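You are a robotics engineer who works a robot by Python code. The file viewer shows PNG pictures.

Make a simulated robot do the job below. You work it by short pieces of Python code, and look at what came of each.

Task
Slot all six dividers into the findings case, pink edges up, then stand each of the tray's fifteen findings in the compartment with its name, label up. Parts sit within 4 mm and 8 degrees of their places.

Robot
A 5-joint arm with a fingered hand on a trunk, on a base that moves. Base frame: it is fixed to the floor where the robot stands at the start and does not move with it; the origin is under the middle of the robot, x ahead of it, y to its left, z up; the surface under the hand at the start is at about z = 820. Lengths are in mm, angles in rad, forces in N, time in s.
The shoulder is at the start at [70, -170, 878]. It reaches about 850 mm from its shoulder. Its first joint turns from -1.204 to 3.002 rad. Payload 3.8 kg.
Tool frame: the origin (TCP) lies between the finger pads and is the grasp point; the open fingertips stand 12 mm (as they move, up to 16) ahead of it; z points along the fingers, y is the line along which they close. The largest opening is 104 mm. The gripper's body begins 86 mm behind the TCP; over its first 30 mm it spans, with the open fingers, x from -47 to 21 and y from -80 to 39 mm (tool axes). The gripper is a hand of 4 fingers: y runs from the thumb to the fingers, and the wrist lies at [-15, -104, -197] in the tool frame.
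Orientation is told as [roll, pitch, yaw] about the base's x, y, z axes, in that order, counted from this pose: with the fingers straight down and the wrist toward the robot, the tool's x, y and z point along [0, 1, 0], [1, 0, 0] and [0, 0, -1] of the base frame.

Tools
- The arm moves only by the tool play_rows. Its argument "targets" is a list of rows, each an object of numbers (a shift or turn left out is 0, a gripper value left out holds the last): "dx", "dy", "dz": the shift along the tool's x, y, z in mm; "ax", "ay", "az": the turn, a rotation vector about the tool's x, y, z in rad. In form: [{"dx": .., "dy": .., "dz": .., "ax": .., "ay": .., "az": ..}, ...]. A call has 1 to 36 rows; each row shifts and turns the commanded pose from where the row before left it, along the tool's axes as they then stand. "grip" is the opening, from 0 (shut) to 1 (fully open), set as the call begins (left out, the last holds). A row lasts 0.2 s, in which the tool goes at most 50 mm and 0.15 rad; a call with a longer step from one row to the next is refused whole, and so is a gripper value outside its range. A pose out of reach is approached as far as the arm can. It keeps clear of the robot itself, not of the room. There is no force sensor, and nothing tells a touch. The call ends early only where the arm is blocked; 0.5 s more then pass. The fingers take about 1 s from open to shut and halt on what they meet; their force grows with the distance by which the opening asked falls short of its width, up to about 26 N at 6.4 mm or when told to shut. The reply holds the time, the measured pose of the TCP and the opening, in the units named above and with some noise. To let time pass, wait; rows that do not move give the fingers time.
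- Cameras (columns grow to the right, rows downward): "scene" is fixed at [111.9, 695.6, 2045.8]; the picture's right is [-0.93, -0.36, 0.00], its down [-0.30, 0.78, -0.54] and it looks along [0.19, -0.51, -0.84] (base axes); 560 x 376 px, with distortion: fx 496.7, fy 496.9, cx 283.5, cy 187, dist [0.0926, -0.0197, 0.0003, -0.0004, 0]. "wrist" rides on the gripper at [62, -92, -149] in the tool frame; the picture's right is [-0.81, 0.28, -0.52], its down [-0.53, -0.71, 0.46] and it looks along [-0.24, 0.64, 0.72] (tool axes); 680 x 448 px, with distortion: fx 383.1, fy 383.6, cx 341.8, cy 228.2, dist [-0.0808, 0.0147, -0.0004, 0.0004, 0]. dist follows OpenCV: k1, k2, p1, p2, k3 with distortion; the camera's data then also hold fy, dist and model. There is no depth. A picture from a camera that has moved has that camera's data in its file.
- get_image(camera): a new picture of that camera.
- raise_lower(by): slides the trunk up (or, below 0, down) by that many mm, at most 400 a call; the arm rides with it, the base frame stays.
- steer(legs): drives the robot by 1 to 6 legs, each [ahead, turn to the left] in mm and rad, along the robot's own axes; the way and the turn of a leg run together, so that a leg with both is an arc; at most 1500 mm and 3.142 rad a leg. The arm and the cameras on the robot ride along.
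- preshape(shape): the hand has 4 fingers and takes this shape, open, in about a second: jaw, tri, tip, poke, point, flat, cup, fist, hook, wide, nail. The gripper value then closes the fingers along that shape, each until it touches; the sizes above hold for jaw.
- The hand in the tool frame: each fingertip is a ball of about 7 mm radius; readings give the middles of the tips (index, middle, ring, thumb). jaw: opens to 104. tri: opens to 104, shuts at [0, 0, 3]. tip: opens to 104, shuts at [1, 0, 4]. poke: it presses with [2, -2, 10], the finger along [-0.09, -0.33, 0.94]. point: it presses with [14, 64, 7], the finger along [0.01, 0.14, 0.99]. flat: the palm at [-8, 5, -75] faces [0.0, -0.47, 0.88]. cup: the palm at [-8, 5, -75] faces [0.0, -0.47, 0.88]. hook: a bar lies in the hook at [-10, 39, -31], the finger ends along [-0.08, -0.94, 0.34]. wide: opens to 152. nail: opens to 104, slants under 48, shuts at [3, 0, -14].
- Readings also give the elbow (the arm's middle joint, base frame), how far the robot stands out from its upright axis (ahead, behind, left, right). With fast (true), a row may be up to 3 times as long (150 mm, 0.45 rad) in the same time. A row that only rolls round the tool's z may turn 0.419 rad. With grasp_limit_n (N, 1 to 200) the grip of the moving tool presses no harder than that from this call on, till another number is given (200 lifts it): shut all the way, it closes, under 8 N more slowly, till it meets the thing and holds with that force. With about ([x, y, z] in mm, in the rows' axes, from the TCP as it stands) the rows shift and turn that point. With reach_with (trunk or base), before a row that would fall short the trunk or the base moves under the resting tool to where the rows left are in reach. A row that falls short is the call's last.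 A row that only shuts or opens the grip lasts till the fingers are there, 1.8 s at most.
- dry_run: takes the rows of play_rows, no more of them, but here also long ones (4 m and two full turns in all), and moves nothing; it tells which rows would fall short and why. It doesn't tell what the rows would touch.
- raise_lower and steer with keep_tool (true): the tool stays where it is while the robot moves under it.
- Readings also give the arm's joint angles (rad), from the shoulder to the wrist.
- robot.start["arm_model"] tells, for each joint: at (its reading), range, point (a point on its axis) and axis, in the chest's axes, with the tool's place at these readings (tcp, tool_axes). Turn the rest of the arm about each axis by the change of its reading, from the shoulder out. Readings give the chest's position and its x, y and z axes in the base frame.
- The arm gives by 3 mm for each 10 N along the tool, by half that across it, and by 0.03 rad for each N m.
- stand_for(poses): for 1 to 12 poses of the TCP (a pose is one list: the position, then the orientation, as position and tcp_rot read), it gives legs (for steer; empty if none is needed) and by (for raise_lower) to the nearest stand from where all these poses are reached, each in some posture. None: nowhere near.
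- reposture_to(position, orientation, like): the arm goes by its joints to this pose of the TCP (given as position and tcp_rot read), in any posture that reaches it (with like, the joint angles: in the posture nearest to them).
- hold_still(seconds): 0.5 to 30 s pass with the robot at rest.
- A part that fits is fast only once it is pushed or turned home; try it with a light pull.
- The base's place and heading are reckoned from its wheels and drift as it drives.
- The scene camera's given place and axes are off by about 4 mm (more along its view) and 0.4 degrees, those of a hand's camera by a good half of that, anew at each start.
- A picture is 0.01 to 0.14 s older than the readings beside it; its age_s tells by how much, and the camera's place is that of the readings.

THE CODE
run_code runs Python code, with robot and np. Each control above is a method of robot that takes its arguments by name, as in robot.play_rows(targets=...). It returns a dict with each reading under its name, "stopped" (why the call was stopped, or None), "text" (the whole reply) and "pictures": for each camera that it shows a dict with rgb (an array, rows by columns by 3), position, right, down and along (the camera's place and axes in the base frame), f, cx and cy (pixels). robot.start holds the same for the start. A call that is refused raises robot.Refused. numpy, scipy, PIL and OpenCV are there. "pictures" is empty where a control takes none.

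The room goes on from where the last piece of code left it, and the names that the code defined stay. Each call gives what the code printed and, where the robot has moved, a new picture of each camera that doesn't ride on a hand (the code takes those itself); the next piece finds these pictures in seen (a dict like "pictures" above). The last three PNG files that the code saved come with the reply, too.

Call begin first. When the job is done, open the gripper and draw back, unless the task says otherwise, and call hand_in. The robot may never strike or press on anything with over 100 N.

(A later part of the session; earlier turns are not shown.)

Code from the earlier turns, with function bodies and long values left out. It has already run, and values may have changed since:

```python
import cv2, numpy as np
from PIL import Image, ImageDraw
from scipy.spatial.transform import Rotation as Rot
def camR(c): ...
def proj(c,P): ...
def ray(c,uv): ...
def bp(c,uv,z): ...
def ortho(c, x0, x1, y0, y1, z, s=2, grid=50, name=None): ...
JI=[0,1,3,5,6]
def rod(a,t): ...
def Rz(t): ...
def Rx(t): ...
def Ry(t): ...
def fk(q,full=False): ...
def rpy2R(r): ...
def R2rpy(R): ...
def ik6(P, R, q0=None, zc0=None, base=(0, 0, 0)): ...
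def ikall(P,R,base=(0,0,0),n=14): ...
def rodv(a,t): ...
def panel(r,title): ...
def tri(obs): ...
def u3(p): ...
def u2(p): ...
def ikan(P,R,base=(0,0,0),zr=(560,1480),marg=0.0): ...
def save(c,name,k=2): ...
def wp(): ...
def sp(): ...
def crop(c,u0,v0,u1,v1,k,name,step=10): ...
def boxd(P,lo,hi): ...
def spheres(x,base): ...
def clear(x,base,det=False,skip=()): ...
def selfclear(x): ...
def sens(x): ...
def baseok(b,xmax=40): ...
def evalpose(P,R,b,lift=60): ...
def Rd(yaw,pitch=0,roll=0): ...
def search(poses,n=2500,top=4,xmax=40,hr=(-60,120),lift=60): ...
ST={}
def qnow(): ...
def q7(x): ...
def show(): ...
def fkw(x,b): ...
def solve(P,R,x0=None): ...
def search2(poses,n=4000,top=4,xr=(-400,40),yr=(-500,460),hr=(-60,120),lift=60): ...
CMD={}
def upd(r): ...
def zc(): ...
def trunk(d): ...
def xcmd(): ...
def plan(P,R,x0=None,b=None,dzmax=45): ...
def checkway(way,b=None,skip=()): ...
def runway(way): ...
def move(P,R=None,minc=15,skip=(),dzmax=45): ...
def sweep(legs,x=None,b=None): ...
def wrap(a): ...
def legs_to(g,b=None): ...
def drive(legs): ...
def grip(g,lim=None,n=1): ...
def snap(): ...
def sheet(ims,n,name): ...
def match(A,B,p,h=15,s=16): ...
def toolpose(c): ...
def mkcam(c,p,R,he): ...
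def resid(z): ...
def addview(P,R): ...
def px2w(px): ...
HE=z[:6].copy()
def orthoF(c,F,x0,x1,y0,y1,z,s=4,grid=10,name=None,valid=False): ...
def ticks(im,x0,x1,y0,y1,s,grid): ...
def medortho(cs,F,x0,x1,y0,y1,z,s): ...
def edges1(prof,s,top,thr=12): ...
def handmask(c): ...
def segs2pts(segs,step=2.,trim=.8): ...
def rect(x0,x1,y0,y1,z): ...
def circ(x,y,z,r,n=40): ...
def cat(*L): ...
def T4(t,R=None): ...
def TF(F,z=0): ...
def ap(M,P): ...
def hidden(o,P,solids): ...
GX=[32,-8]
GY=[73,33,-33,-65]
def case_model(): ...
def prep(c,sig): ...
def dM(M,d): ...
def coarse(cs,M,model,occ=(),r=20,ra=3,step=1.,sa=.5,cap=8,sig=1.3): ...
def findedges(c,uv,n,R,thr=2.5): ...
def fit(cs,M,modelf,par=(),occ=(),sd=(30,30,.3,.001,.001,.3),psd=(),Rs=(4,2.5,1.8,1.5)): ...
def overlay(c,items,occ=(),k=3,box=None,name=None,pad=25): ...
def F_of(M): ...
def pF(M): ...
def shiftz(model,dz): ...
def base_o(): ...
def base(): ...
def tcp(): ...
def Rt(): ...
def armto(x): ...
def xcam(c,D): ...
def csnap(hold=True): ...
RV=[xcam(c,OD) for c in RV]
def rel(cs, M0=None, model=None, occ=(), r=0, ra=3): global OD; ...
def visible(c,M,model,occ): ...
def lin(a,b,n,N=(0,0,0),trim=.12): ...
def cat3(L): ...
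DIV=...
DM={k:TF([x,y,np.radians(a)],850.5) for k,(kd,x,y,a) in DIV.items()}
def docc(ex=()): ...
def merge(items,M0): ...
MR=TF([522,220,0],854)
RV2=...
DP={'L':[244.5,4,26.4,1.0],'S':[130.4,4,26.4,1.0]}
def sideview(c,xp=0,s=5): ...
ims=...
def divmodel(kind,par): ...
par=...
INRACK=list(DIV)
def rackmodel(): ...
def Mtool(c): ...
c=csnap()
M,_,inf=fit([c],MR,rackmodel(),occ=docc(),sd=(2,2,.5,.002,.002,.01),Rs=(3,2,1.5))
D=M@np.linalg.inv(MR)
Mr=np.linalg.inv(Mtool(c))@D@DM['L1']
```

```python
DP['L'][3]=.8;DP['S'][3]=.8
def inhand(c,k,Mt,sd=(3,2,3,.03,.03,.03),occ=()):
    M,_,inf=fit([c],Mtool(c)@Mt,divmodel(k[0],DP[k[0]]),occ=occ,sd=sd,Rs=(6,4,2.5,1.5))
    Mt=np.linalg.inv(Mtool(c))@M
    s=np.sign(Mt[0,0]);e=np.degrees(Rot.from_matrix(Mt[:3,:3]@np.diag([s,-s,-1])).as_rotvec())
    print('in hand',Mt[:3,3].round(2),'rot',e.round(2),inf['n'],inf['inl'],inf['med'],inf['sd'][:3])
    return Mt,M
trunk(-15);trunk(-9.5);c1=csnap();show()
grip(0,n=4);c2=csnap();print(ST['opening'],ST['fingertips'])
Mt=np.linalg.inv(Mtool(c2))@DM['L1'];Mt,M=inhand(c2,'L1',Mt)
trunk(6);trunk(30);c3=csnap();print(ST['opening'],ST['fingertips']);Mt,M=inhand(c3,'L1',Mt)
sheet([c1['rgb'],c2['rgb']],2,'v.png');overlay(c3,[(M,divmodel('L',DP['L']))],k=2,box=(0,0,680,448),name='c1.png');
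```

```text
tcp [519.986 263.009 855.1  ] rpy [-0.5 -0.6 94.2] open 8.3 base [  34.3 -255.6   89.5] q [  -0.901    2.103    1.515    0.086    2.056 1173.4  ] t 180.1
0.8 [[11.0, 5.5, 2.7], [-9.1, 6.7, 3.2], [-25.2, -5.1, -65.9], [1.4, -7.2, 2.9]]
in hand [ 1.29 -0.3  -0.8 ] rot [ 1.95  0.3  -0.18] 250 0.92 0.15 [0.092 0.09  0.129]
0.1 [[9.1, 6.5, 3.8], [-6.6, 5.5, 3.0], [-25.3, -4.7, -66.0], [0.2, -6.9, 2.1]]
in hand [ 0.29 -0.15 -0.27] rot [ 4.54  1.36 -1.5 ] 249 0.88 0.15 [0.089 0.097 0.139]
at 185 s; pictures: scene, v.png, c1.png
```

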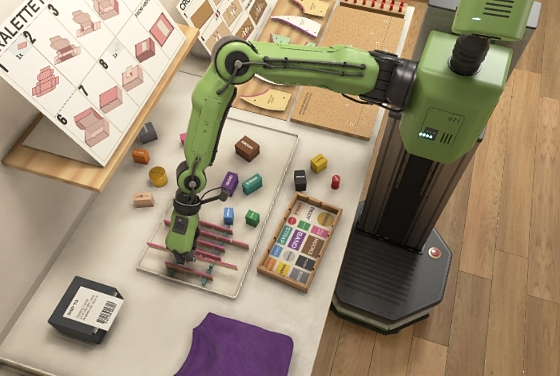

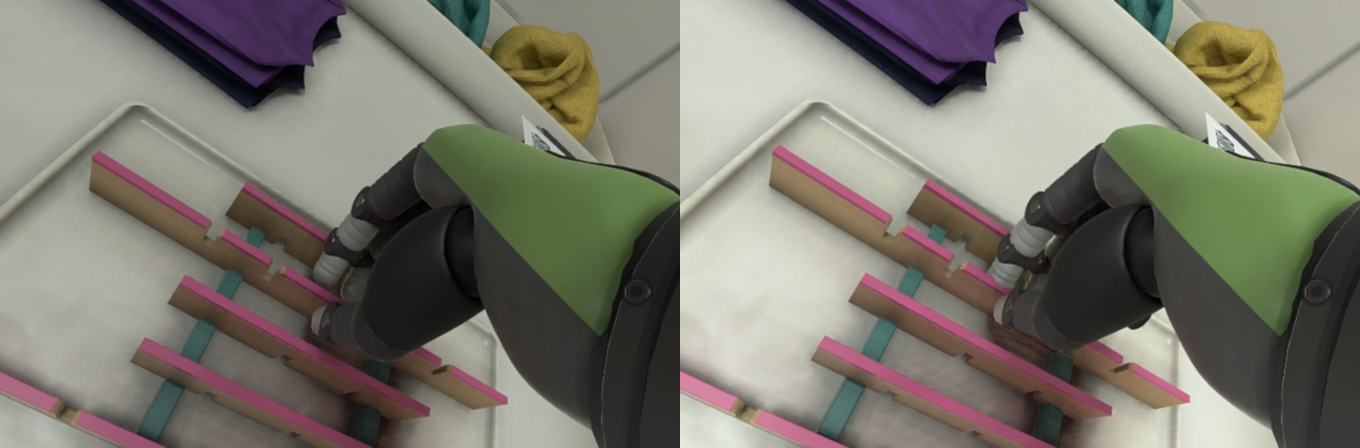

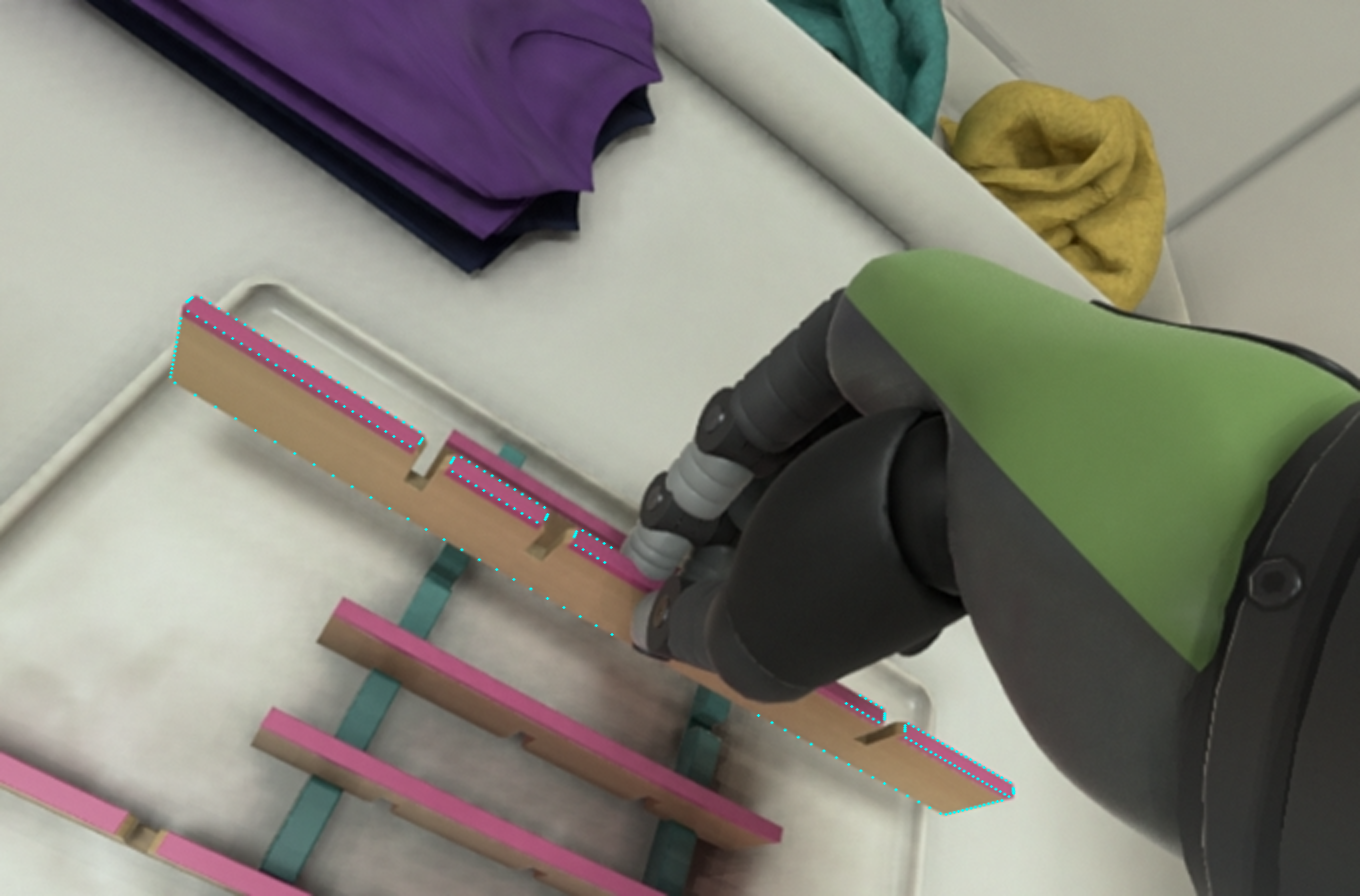

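```python
INRACK.remove('L1')
upd(robot.hold_still(seconds=3));c=csnap();Mt,M=inhand(c,'L1',Mt);print(ST['opening'],ST['fingertips'])
occ=[(M,*divmodel('L',DP['L'])[2][0])]
for k in ['S2','S3']:
    Mk,_,inf=fit([c],DM[k],divmodel(k[0],DP[k[0]]),occ=occ+docc([k,'L1']),sd=(3,3,.5,.02,.004,.02));print(k,pF(Mk)-pF(DM[k]),inf['inl'])
upd(robot.hold_still(seconds=5));c=csnap();Mt,M=inhand(c,'L1',Mt);show()
```

```text
in hand [ 1.12 -1.08 -2.78] rot [ 4.91  0.19 -0.39] 256 0.12 0.36 [0.136 0.251 0.23 ]
0.0 [[5.4, 6.6, 3.7], [-5.7, 4.9, 3.1], [-25.3, -4.7, -66.0], [2.3, -7.1, 3.4]]
S2 [ 0.03 -0.68  0.17  0.03] 0.9
S3 [ 0.05 -0.7   0.1   0.04] 0.97
in hand [ 3.48 -0.97 -2.26] rot [ 4.72 -2.17  1.28] 296 0.22 0.19 [0.196 0.201 0.272]
tcp [520.015 260.207 886.4  ] rpy [ 0.1 -0.2 94.3] open 0.0 base [  34.4 -255.4   89.5] q [  -0.902    2.101    1.513    0.098    2.056 1205.9  ] t 193.6
at 194 s; pictures: scene
```

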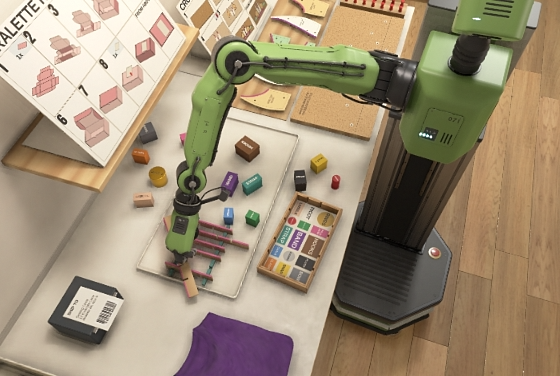

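```python
c0=c
trunk(50);c=csnap();save(c,'w.png');save(c0,'w0.png')
S=sp();crop(S,120,190,280,320,8,'c.png');
```

```text
at 195 s; pictures: scene, w.png, w0.png, c.png
```

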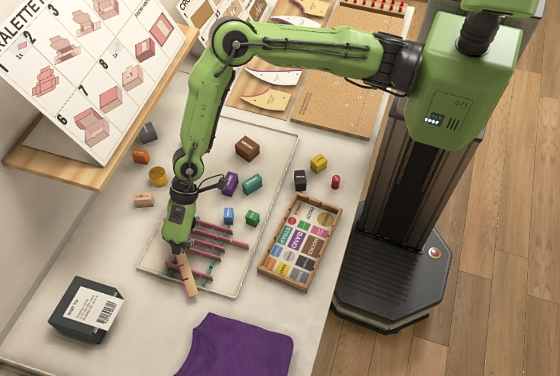

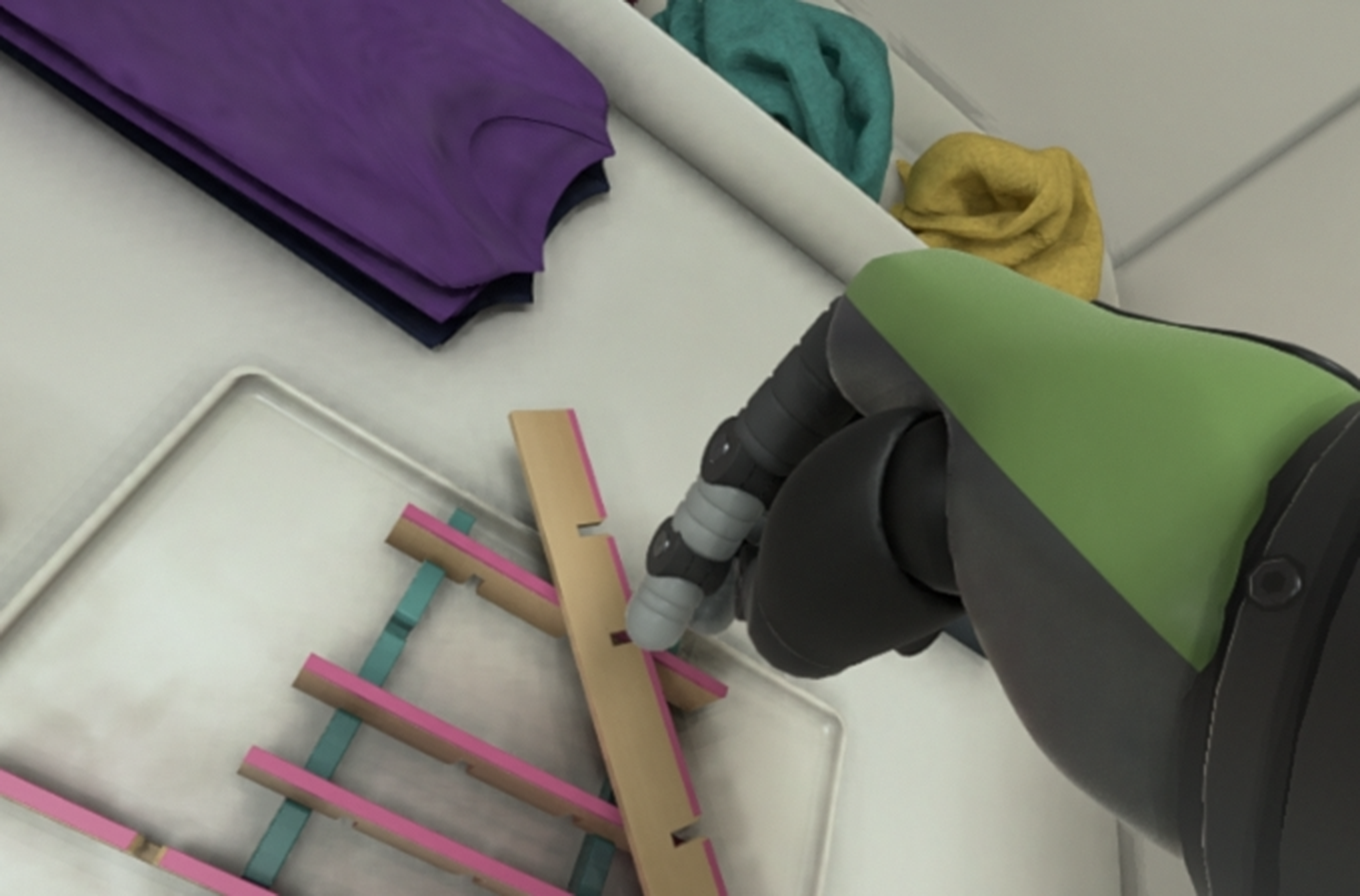

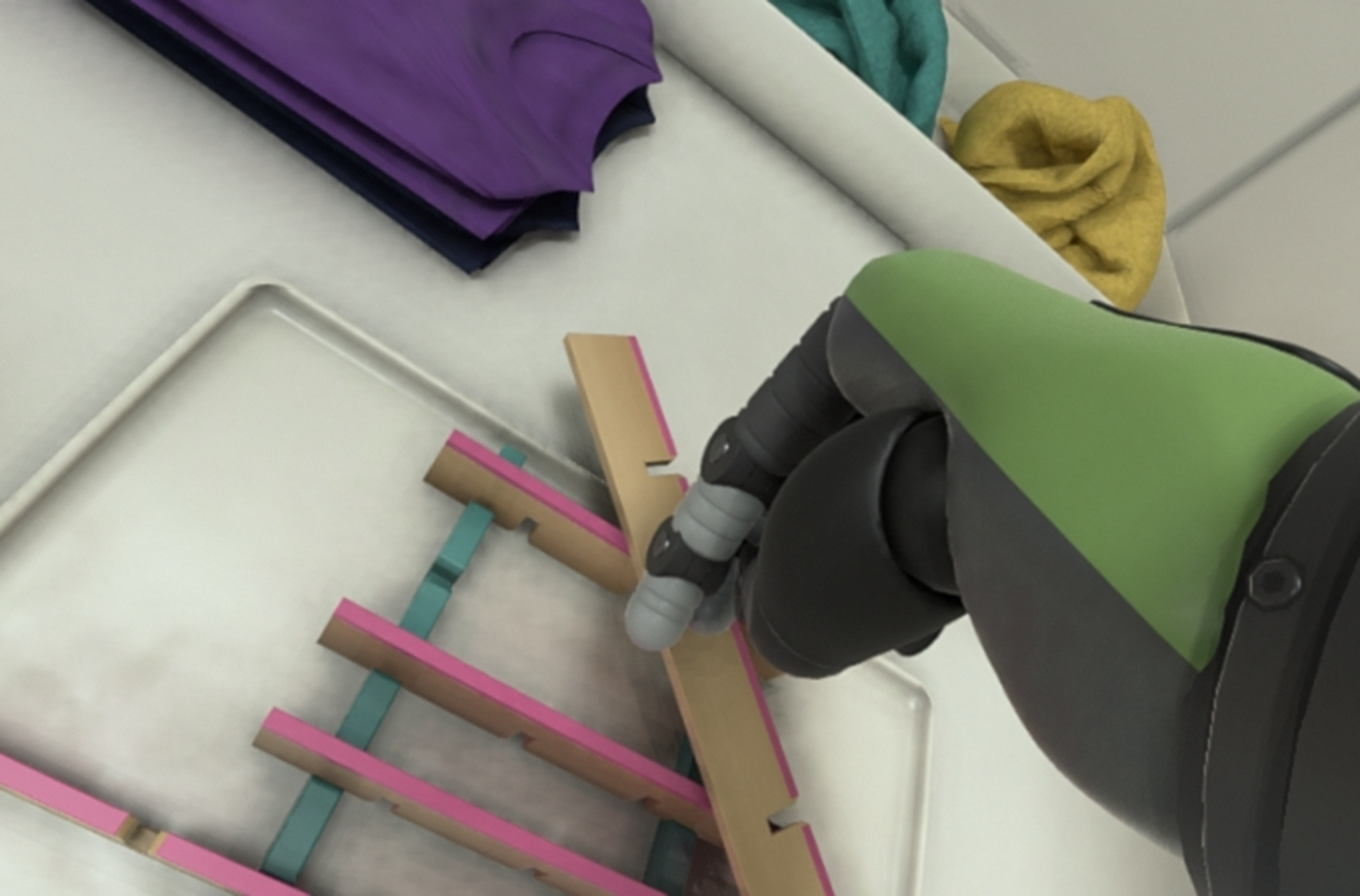

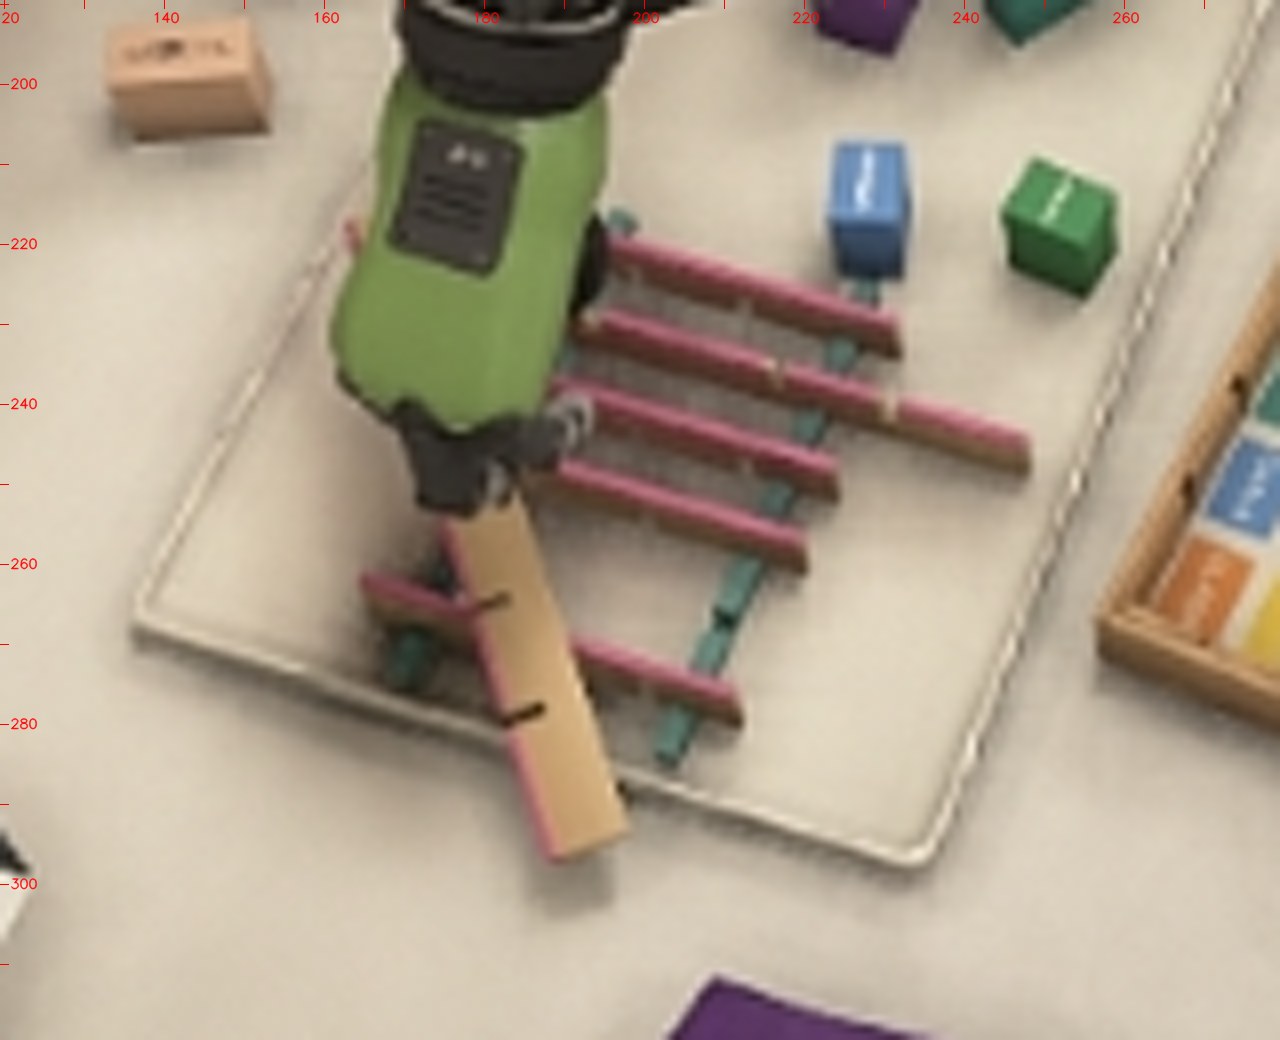

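```python
print(ST['fingertips'],ST['opening'],c1['tips'])
nom=mkcam(c3,np.zeros(3),np.eye(3),HE)
def onx(uv,x):
    d=ray(nom,uv);o=nom['position'];return (o+d*((x-o[0])/d[:,0])[:,None]).round(1)
for x in (14,16,18): print(x,onx([u2((657,497)),u2((716,422))],x).tolist())
for x in (7,9): print('thumb',x,onx([u2((662,615))],x).tolist())
M,_,inf=fit([c1],MR,merge([(DM[k],divmodel(k[0],DP[k[0]])) for k in DIV],MR),occ=docc(),sd=(2,2,2,.004,.004,.01),Rs=(3,2,1.5))
D=M@np.linalg.inv(MR)
for k in('S1','L1','S2'): print(k,(np.linalg.inv(Mtool(c1))@D@DM[k])[:3,3])
def tipcrop(c,k=7,box=(270,190,420,370)):
    im=crop(c,*box,k,None);im=(255*(im/255.)**.7).astype(np.uint8)
    for t in c['tips']:
        uv=proj(nom,t)[0];r=7*383/((t-nom['position'])@nom['along'])
        cv2.circle(im,(int((uv[0]-box[0]+.5)*k),int((uv[1]-box[1]+.5)*k)),int(r*k),(0,255,0),1)
    return im
sheet([tipcrop(x,4) for x in (c1,c2,c3,c)],2,'c.png')
```

```text
[[5.2, -9.9, -3.3], [-9.6, 2.8, 1.3], [-25.3, -4.7, -66.0], [-16.0, 13.2, -8.4]] 0.0 [[  9.6  11.2   4.2]
 [ -8.2  10.    2.9]
 [-24.7  -7.  -56.6]
 [  0.1 -12.    3.5]]
14 [[14.0, 21.6, -0.1], [14.0, 34.2, -21.5]]
16 [[16.0, 16.8, -6.2], [16.0, 28.8, -26.7]]
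18 [[18.0, 12.0, -12.4], [18.0, 23.5, -32.0]]
thumb 7 [[7.0, -14.0, -12.0]]
thumb 9 [[9.0, -16.9, -16.9]]
S1 [ 0.843 26.412  0.638]
L1 [ 0.577 -1.284  0.965]
S2 [  0.191 -29.3     0.554]
at 195 s; pictures: c.png
```

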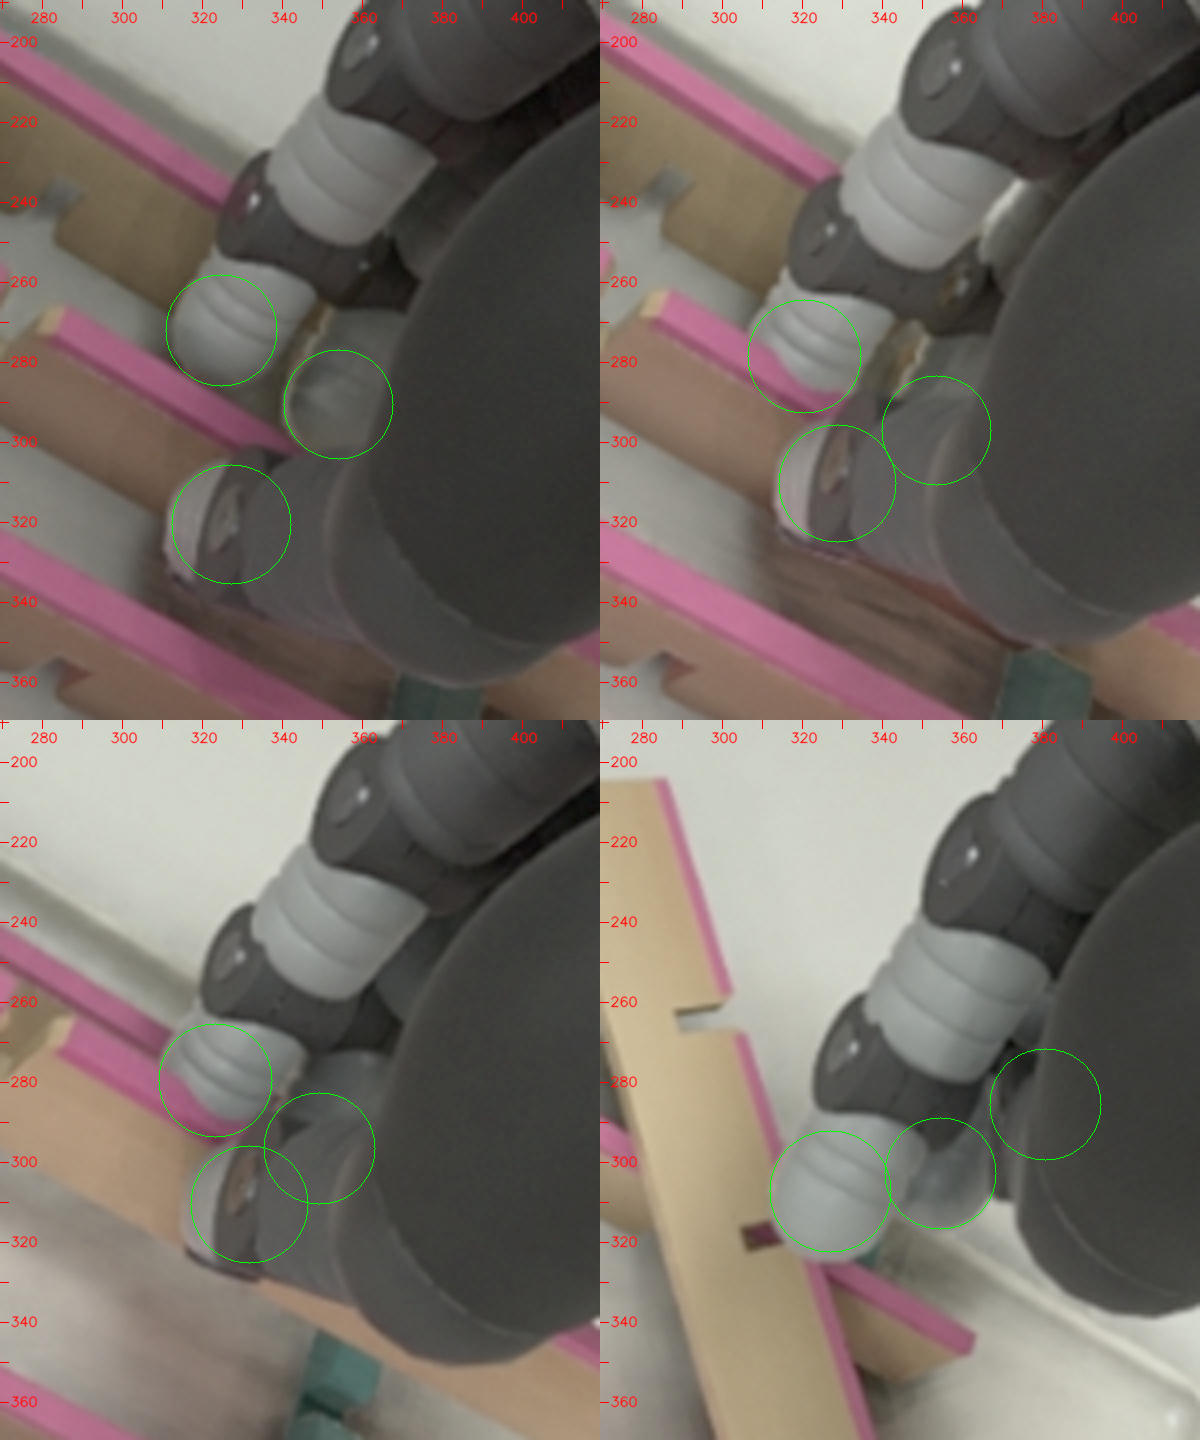

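```python
grip(.5);upd(robot.preshape(shape='jaw'));grip(.25)
FV=[]
for P,yaw in [((570,250,950),85),((560,330,940),85),((570,200,960),85)]:
    try: move(P,Rd(yaw)); FV.append(csnap()); print(P,yaw,qnow(),ST['fingertips'])
    except Exception as e: print(P,yaw,e)
sheet([c['rgb'] for c in FV],2,'v.png')
sheet([orthoF(c,[0,0,0],440,650,130,380,858,s=2.4,grid=20) for c in FV],3,'o.png')
```

```text
(570, 250, 950) 85 [  -0.948    2.051    1.405    0.112    2.115 1282.6  ] [[6.0, 19.9, 3.7], [-11.2, 20.5, 3.9], [-27.0, 20.8, 1.3], [0.5, -21.5, 3.1]]
(560, 330, 940) 85 [  -0.974    2.285    1.19     0.311    2.349 1196.3  ] [[6.0, 19.9, 3.7], [-11.2, 20.5, 3.9], [-27.0, 20.8, 1.3], [0.5, -21.5, 3.1]]
(570, 200, 960) 85 [  -0.941    1.899    1.497    0.023    1.962 1334.4  ] [[6.0, 19.9, 3.7], [-11.2, 20.5, 3.9], [-27.0, 20.8, 1.3], [0.5, -21.5, 3.1]]
at 217 s; pictures: scene, v.png, o.png
```

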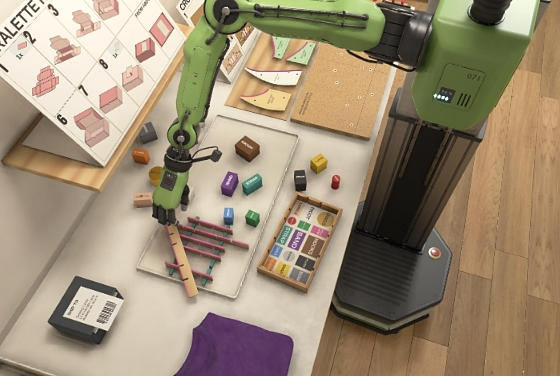

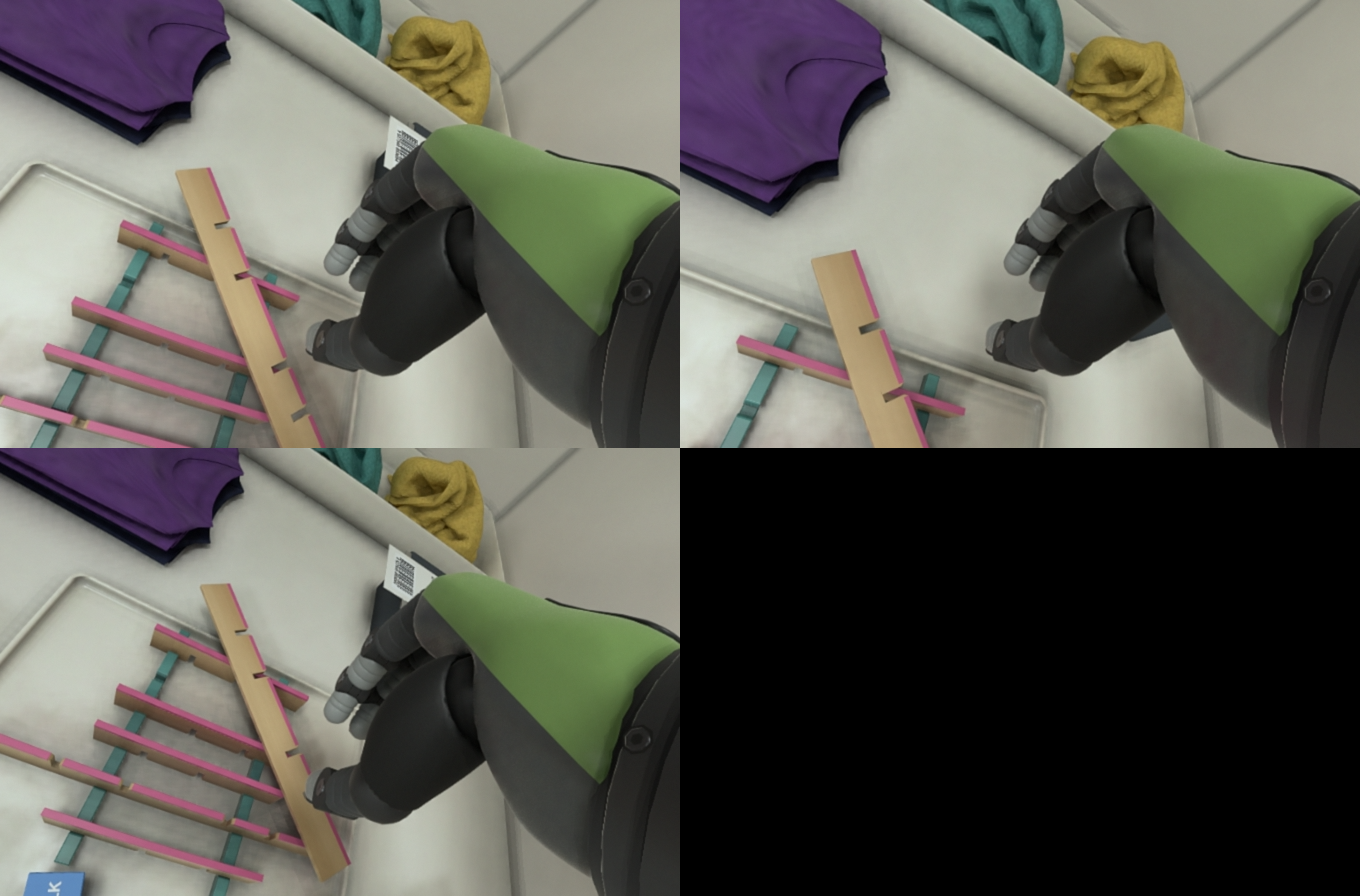

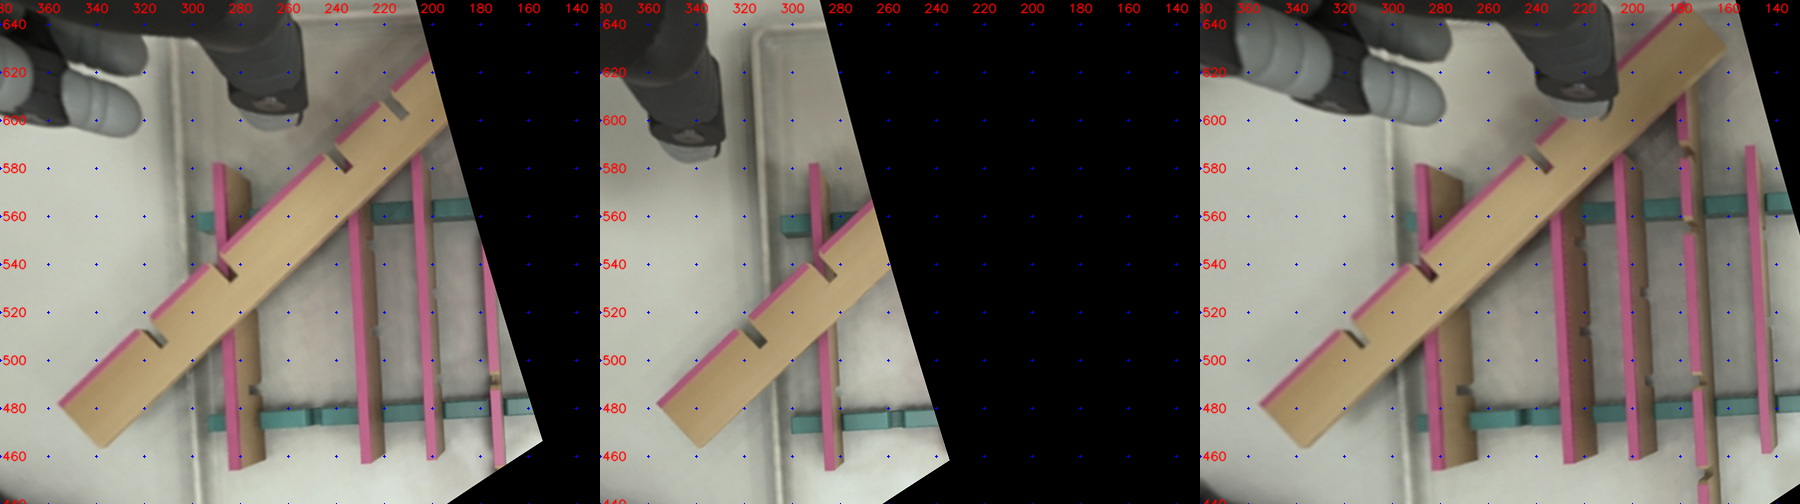

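```python
a=np.radians(-47.2);ex=np.array([np.cos(a),np.sin(a),0]);ez=np.array([-np.sin(a),np.cos(a),0])
Mf=T4([565,266.5,856],np.c_[ex,np.cross(ez,ex),ez])
Mf,_,inf=fit(FV,Mf,divmodel('L',DP['L']),sd=(5,5,.5,.003,.003,.05));print(pF(Mf),inf);DM['L1']=Mf
b=base()
for yaw,P in [(43,(500,330,856)),(20,(540,260,856)),(3,(540,260,856)),(183,(520,260,856)),(140,(520,260,856)),(93,(520,330,856))]:
    for pi in (40,55,65,80):
        s=ikan(P,Rd(yaw,pi),b,zr=(1000,1480))
        print(yaw,pi,[(x.round(2).tolist(),round(clear(x,b))) for x in s])
for yaw,P in [(43,(500,330,856)),(3,(540,260,856))]:
    print(yaw);search2([(P,Rd(yaw,60))],n=2000,top=5)
```

```text
[565.4  266.7  856.05 -47.47] {'n': 401, 'inl': 0.5, 'med': 0.63, 'sd': array([0.143, 0.149, 0.255, 0.003, 0.003, 0.002])}
43 40 []
43 55 []
43 65 []
43 80 []
20 40 []
20 55 []
20 65 []
20 80 []
3 40 []
3 55 []
3 65 []
3 80 []
183 40 []
183 55 [([0.6, 0.37, 0.68, -1.23, -1.83, 1393.43], 130)]
183 65 []
183 80 []
140 40 []
140 55 []
140 65 []
140 80 []
93 40 []
93 55 []
93 65 []
93 80 []
43
10 found
  0.65 [-80. 334.  33.]
        [   0.89    0.24    0.39   -1.67   -0.39 1332.26] m0.33 c20 sc100 [ 2.4 17.2  9.2]
  0.52 [-136.  430.   34.]
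        [   1.05    0.44    0.23   -1.66   -0.58 1269.4 ] m0.20 c20 sc130 [ 2.8 11.5  9.8]
  0.32 [-88. 325.  34.]
        [   0.92    0.24    0.42   -1.72   -0.39 1311.99] m0.28 c20 sc102 [ 2.8 20.7 10.1]
  -0.32 [-91. 399.  29.]
        [   0.85    0.28    0.54   -1.77   -0.49 1309.82] m0.23 c19 sc101 [ 3.3 29.2 11.5]
  -0.43 [-172.  416.   42.]
        [   1.16    0.61    0.2    -1.76   -0.63 1197.85] m0.17 c20 sc150 [ 4.1 15.8 14.2]
3
0 found
at 217 s; pictures: none, as the robot has not moved
```

```python
import io,contextlib
def qsearch(*a,**k):
    with contextlib.redirect_stdout(io.StringIO()): return search2(*a,**k)
def pr(o,top=2):
    for s,b,es in o[:top]:
        print('  %.2f n=%d'%(s,len(o)),np.round([b[0],b[1],np.degrees(b[2])]),' | '.join(str(e[1].round(2))+' m%.2f c%.0f '%e[2:4]+str(np.round(e[5],1)) for e in es))
for yaw in (43,70,93,120,150,183,210,240,273,310):
    print(yaw);pr(qsearch([((520,260,856),Rd(yaw,60))],n=1500,lift=40))
```

```text
43
  0.96 n=7 [-69. 327.  32.] [   0.93    0.31    0.24   -1.55   -0.48 1346.04] m0.20 c16 [1.9 8.7 7.2]
  0.76 n=7 [-56. 200.  37.] [   1.      0.22    0.21   -1.61   -0.31 1322.96] m0.18 c16 [2.1 9.  7.9]
70
  1.99 n=14 [-136.  425.   38.] [   0.86    0.54    0.24   -1.4    -1.01 1340.93] m0.20 c50 [1.9 8.6 6.6]
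  1.95 n=14 [-97. 185.  51.] [   0.86    0.39    0.35   -1.57   -0.68 1340.97] m0.31 c50 [ 2.2 11.1  7.6]
93
  2.20 n=20 [-182.  418.   42.] [   0.8     0.58    0.29   -1.27   -1.34 1348.74] m0.26 c72 [1.9 8.6 6.2]
  2.16 n=20 [ 34. -41.  73.] [   0.74    0.3     0.38   -1.49   -0.59 1403.32] m0.35 c72 [ 1.7 11.2  7.6]
120
  2.30 n=26 [  12. -106.   85.] [   0.7     0.42    0.37   -1.37   -0.93 1404.61] m0.34 c112 [1.6 9.2 6.6]
  2.13 n=26 [-35. -17.  77.] [   0.57    0.41    0.55   -1.38   -1.02 1423.65] m0.51 c112 [ 1.5 13.3  7.6]
150
  2.27 n=45 [-225.  319.   44.] [   0.69    0.45    0.23   -0.76   -2.12 1434.67] m0.19 c120 [ 1.2  4.4 11.2]
  2.23 n=45 [-239.   92.   65.] [   0.8     0.56    0.26   -1.01   -1.88 1358.7 ] m0.23 c120 [1.8 7.1 6.7]
183
  2.35 n=55 [-163.  456.  104.] [  -0.94    0.57    0.23    0.55   -0.95 1407.44] m0.19 c120 [1.4 3.3 7.3]
  2.32 n=55 [ -66. -247.   92.] [   0.77    0.53    0.28   -0.97   -1.95 1373.05] m0.24 c120 [1.7 6.9 7.4]
210
  2.56 n=46 [-178.  370.   98.] [  -0.93    0.7     0.42    0.55   -1.38 1419.55] m0.22 c120 [1.2 4.8 4.9]
  2.44 n=46 [-176.  260.  107.] [  -0.94    0.68    0.54    0.38   -1.24 1438.96] m0.21 c120 [1.2 6.8 5.3]
240
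  2.41 n=60 [ 14. 290.  26.] [  -1.01    2.36    2.22   -0.33   -1.31 1203.38] m0.15 c120 [0.9 4.2 4.7]
  2.39 n=60 [-168.  250.  101.] [  -0.98    0.77    0.53    0.66   -1.72 1405.86] m0.17 c120 [1.1 5.1 4.4]
273
  2.40 n=56 [-63. -20.  57.] [  -0.98    2.39    1.7     0.21   -1.31 1172.42] m0.17 c82 [1.  6.2 4. ]
  2.40 n=56 [-37. 182.  39.] [  -1.01    2.32    1.87    0.15   -1.67 1204.14] m0.14 c82 [1.  4.4 3.7]
310
  1.98 n=20 [  37. -173.   73.] [  -0.97    2.38    1.53    0.53   -1.64 1145.15] m0.18 c41 [1.4 7.3 4.5]
  1.87 n=20 [  27. -159.   71.] [  -0.96    2.4     1.53    0.56   -1.66 1138.24] m0.17 c41 [1.5 7.6 4.6]
at 217 s; pictures: none, as the robot has not moved
```

```python
upd(robot.preshape(shape='tri'));grip(.07,lim=5);upd(robot.hold_still(seconds=1));print(ST['opening'],ST['fingertips'])
R=Rd(93,-6);mid=np.array([0,0,3.3])
G_=np.array([526.3,148.4,854-6.])+Rz(np.radians(93))@[-1.2,0,0]
P=G_-R@mid
move(P+[0,0,60],R);move(P+[0,0,20],R);c=csnap()
def rocc(ex=()): return docc(ex)
M,_,inf=fit([c],MR,rackmodel(),occ=docc(),sd=(2,2,.5,.002,.002,.01),Rs=(3,2,1.5));print(pF(M)-pF(MR),inf['inl'])
D=M@np.linalg.inv(MR);print('tips rel S4',ap(np.linalg.inv(D@DM['S4'])@Mtool(c),c['tips']).round(1))
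for d in (-12,-3,-2.5,-2.5):
    trunk(d);print((tcp()-CMD['P']).round(1),np.degrees(Rot.from_matrix(Rt()@CMD['R'].T).as_rotvec()).round(2))
c=csnap();M,_,inf=fit([c],MR,rackmodel(),occ=docc(),sd=(2,2,2,.004,.004,.01),Rs=(3,2,1.5))
D=M@np.linalg.inv(MR);print('tips rel S4',ap(np.linalg.inv(D@DM['S4'])@Mtool(c),c['tips']).round(1))
Image.fromarray(tipcrop(c,5,(200,150,450,400))).save('c.png')
```

```text
5.6 [[8.8, 11.0, 3.4], [-9.2, 11.8, 3.8], [-25.5, -7.0, -55.4], [-0.4, -10.7, 3.3]]
[-0.35  0.51 -0.24 -0.29] 0.96
tips rel S4 [[ -8.4   9.3  16. ]
 [  9.6  10.2  15.6]
 [ 26.2 -14.7  72.4]
 [  0.9 -12.3  13.8]]
[-0.4 -1.   0.6] [-0.16  0.05  0.21]
[ 1.3 -0.1 -0.7] [-0.16  0.05  0.21]
[ 1.  -1.3  0.7] [-0.16  0.05  0.21]
[ 0.8 -1.3 -0.4] [-0.16  0.05  0.21]
tips rel S4 [[ -8.1   8.7  -3.5]
 [  9.9   9.7  -3.9]
 [ 26.5 -15.   53. ]
 [  1.3 -12.8  -5.7]]
at 228 s; pictures: scene, c.png
```

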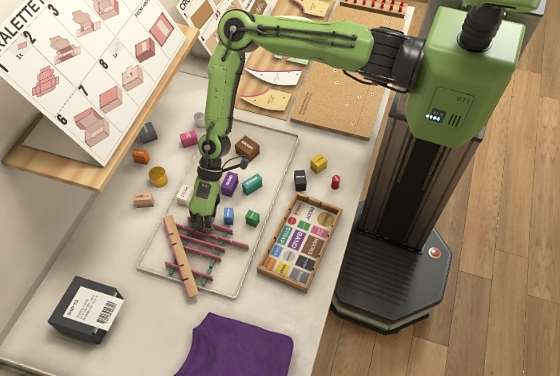

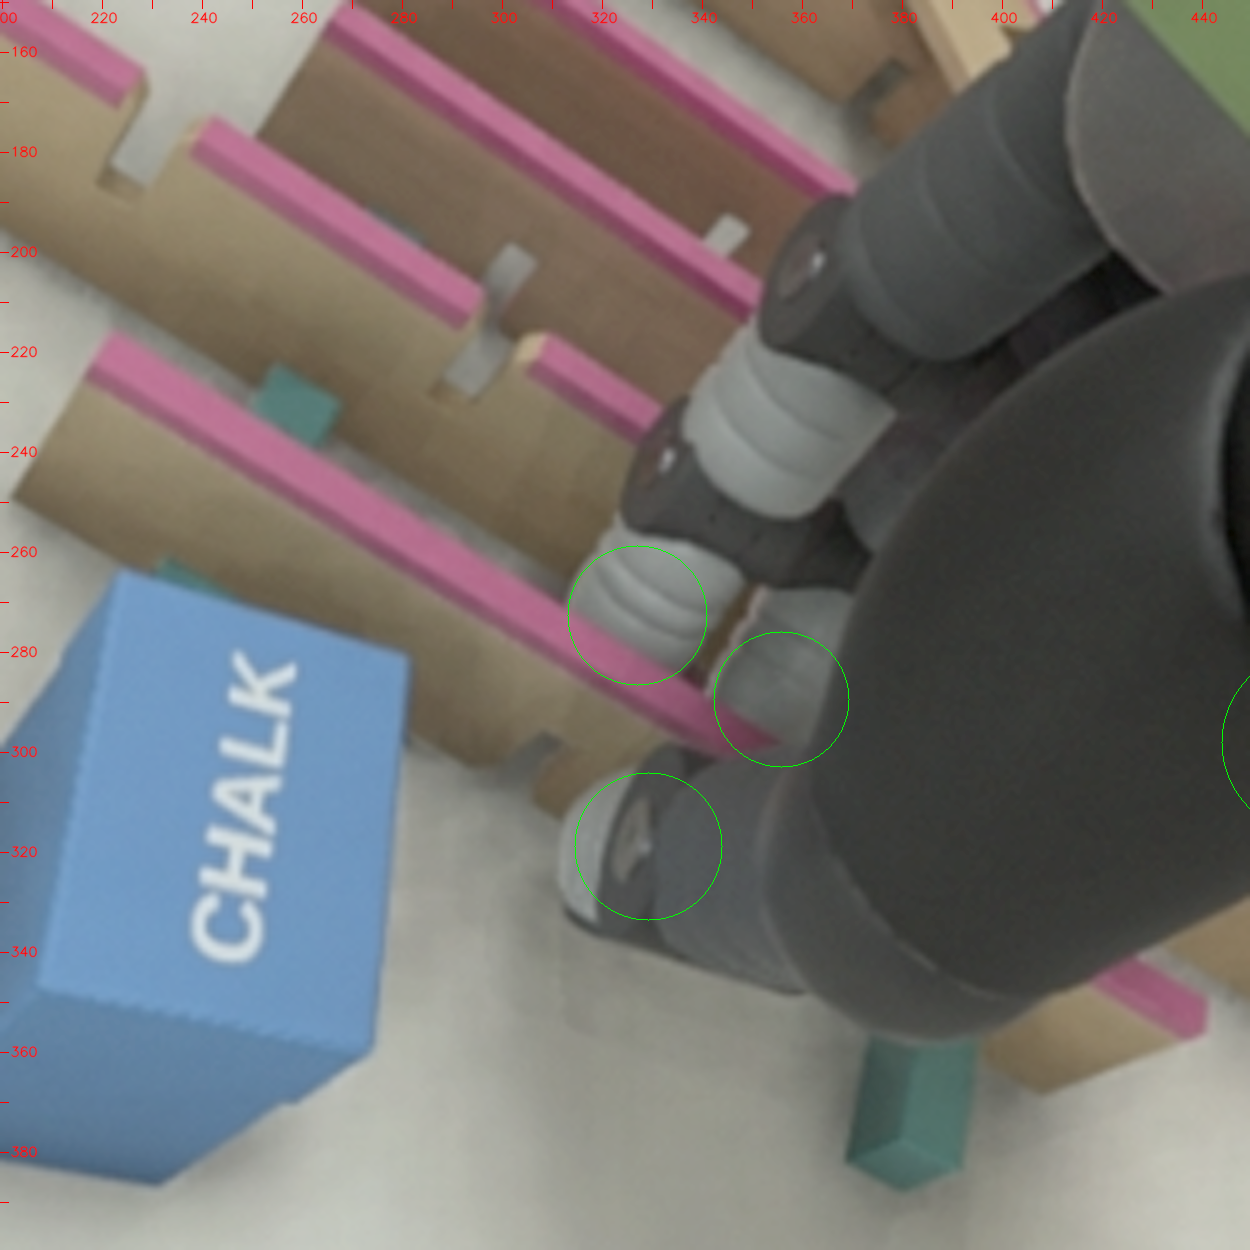

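```python
def rerr(): return np.degrees(Rot.from_matrix(Rt()@CMD['R'].T).as_rotvec())
def jerr(): return np.array(ST['joint angles'])[JI]-CMD['q']
e0=rerr()
for i in range(4):
    trunk(-1.5);d=np.linalg.norm(rerr()-e0);print((tcp()-CMD['P']).round(1),(rerr()-e0).round(2),jerr())
    if d>.1: break
c=csnap();M,_,inf=fit([c],MR,rackmodel(),occ=docc(),sd=(2,2,2,.004,.004,.01),Rs=(3,2,1.5))
D=M@np.linalg.inv(MR);print('tips rel S4',ap(np.linalg.inv(D@DM['S4'])@Mtool(c),c['tips']).round(1))
Mt=np.linalg.inv(Mtool(c))@D@DM['S4']
grip(0,lim=5,n=3)
for i in range(5):
    c=csnap();print(ST['t'],ST['opening'],ST['fingertips']);Mt,M=inhand(c,'S4',Mt);upd(robot.hold_still(seconds=1.5))
Image.fromarray(tipcrop(c,5,(200,150,450,400))).save('c.png')
```

```text
[ 0.7 -0.5  0. ] [0. 0. 0.] [-0.001  0.002 -0.001  0.004  0.001]
[-0.8 -0.3  0.6] [0. 0. 0.] [-0.001  0.002 -0.003  0.004 -0.001]
[ 0.4 -1.7  1.6] [ 0.    0.   -0.11] [ 0.001 -0.003 -0.001  0.002 -0.004]
tips rel S4 [[ -8.2   9.4  -7.9]
 [  7.6   9.3  -9.2]
 [ 26.6 -14.3  48.5]
 [  1.1 -12.2 -10.1]]
232.4 0.1 [[9.4, 6.3, 5.4], [-9.1, 6.4, 4.7], [-24.9, -6.1, -64.3], [-0.4, -8.6, 3.3]]
in hand [ 0.67  2.4  -7.35] rot [ 7.35 -0.31  0.14] 114 0.61 0.21 [0.203 0.628 0.761]
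234.4 0.1 [[9.4, 6.3, 5.4], [-9.1, 6.4, 4.7], [-24.4, -5.2, -65.1], [-0.4, -8.6, 3.3]]
in hand [ 0.6   1.15 -9.29] rot [ 7.   -0.4   0.19] 115 0.62 0.22 [0.2   0.529 0.637]
236.5 0.1 [[9.4, 6.3, 5.4], [-9.1, 6.4, 4.7], [-24.4, -5.2, -65.1], [-0.4, -8.6, 3.3]]
in hand [ 0.54  0.84 -9.77] rot [ 6.83 -0.16  0.03] 115 0.6 0.21 [0.187 0.556 0.68 ]
238.5 0.1 [[9.4, 6.3, 5.4], [-9.1, 6.4, 4.7], [-24.4, -5.2, -65.1], [-0.4, -8.6, 3.3]]
in hand [  0.5    0.19 -10.77] rot [ 6.52 -0.11 -0.02] 117 0.6 0.18 [0.19  0.459 0.552]
240.5 0.1 [[8.8, 7.0, 4.7], [-8.1, 8.3, 4.4], [-24.4, -5.2, -65.1], [0.6, -6.4, 3.0]]
in hand [ 0.59  0.04 -8.35] rot [ 2.27  0.01 -0.7 ] 118 0.78 0.17 [0.132 0.422 0.583]
at 242 s; pictures: scene, c.png
```

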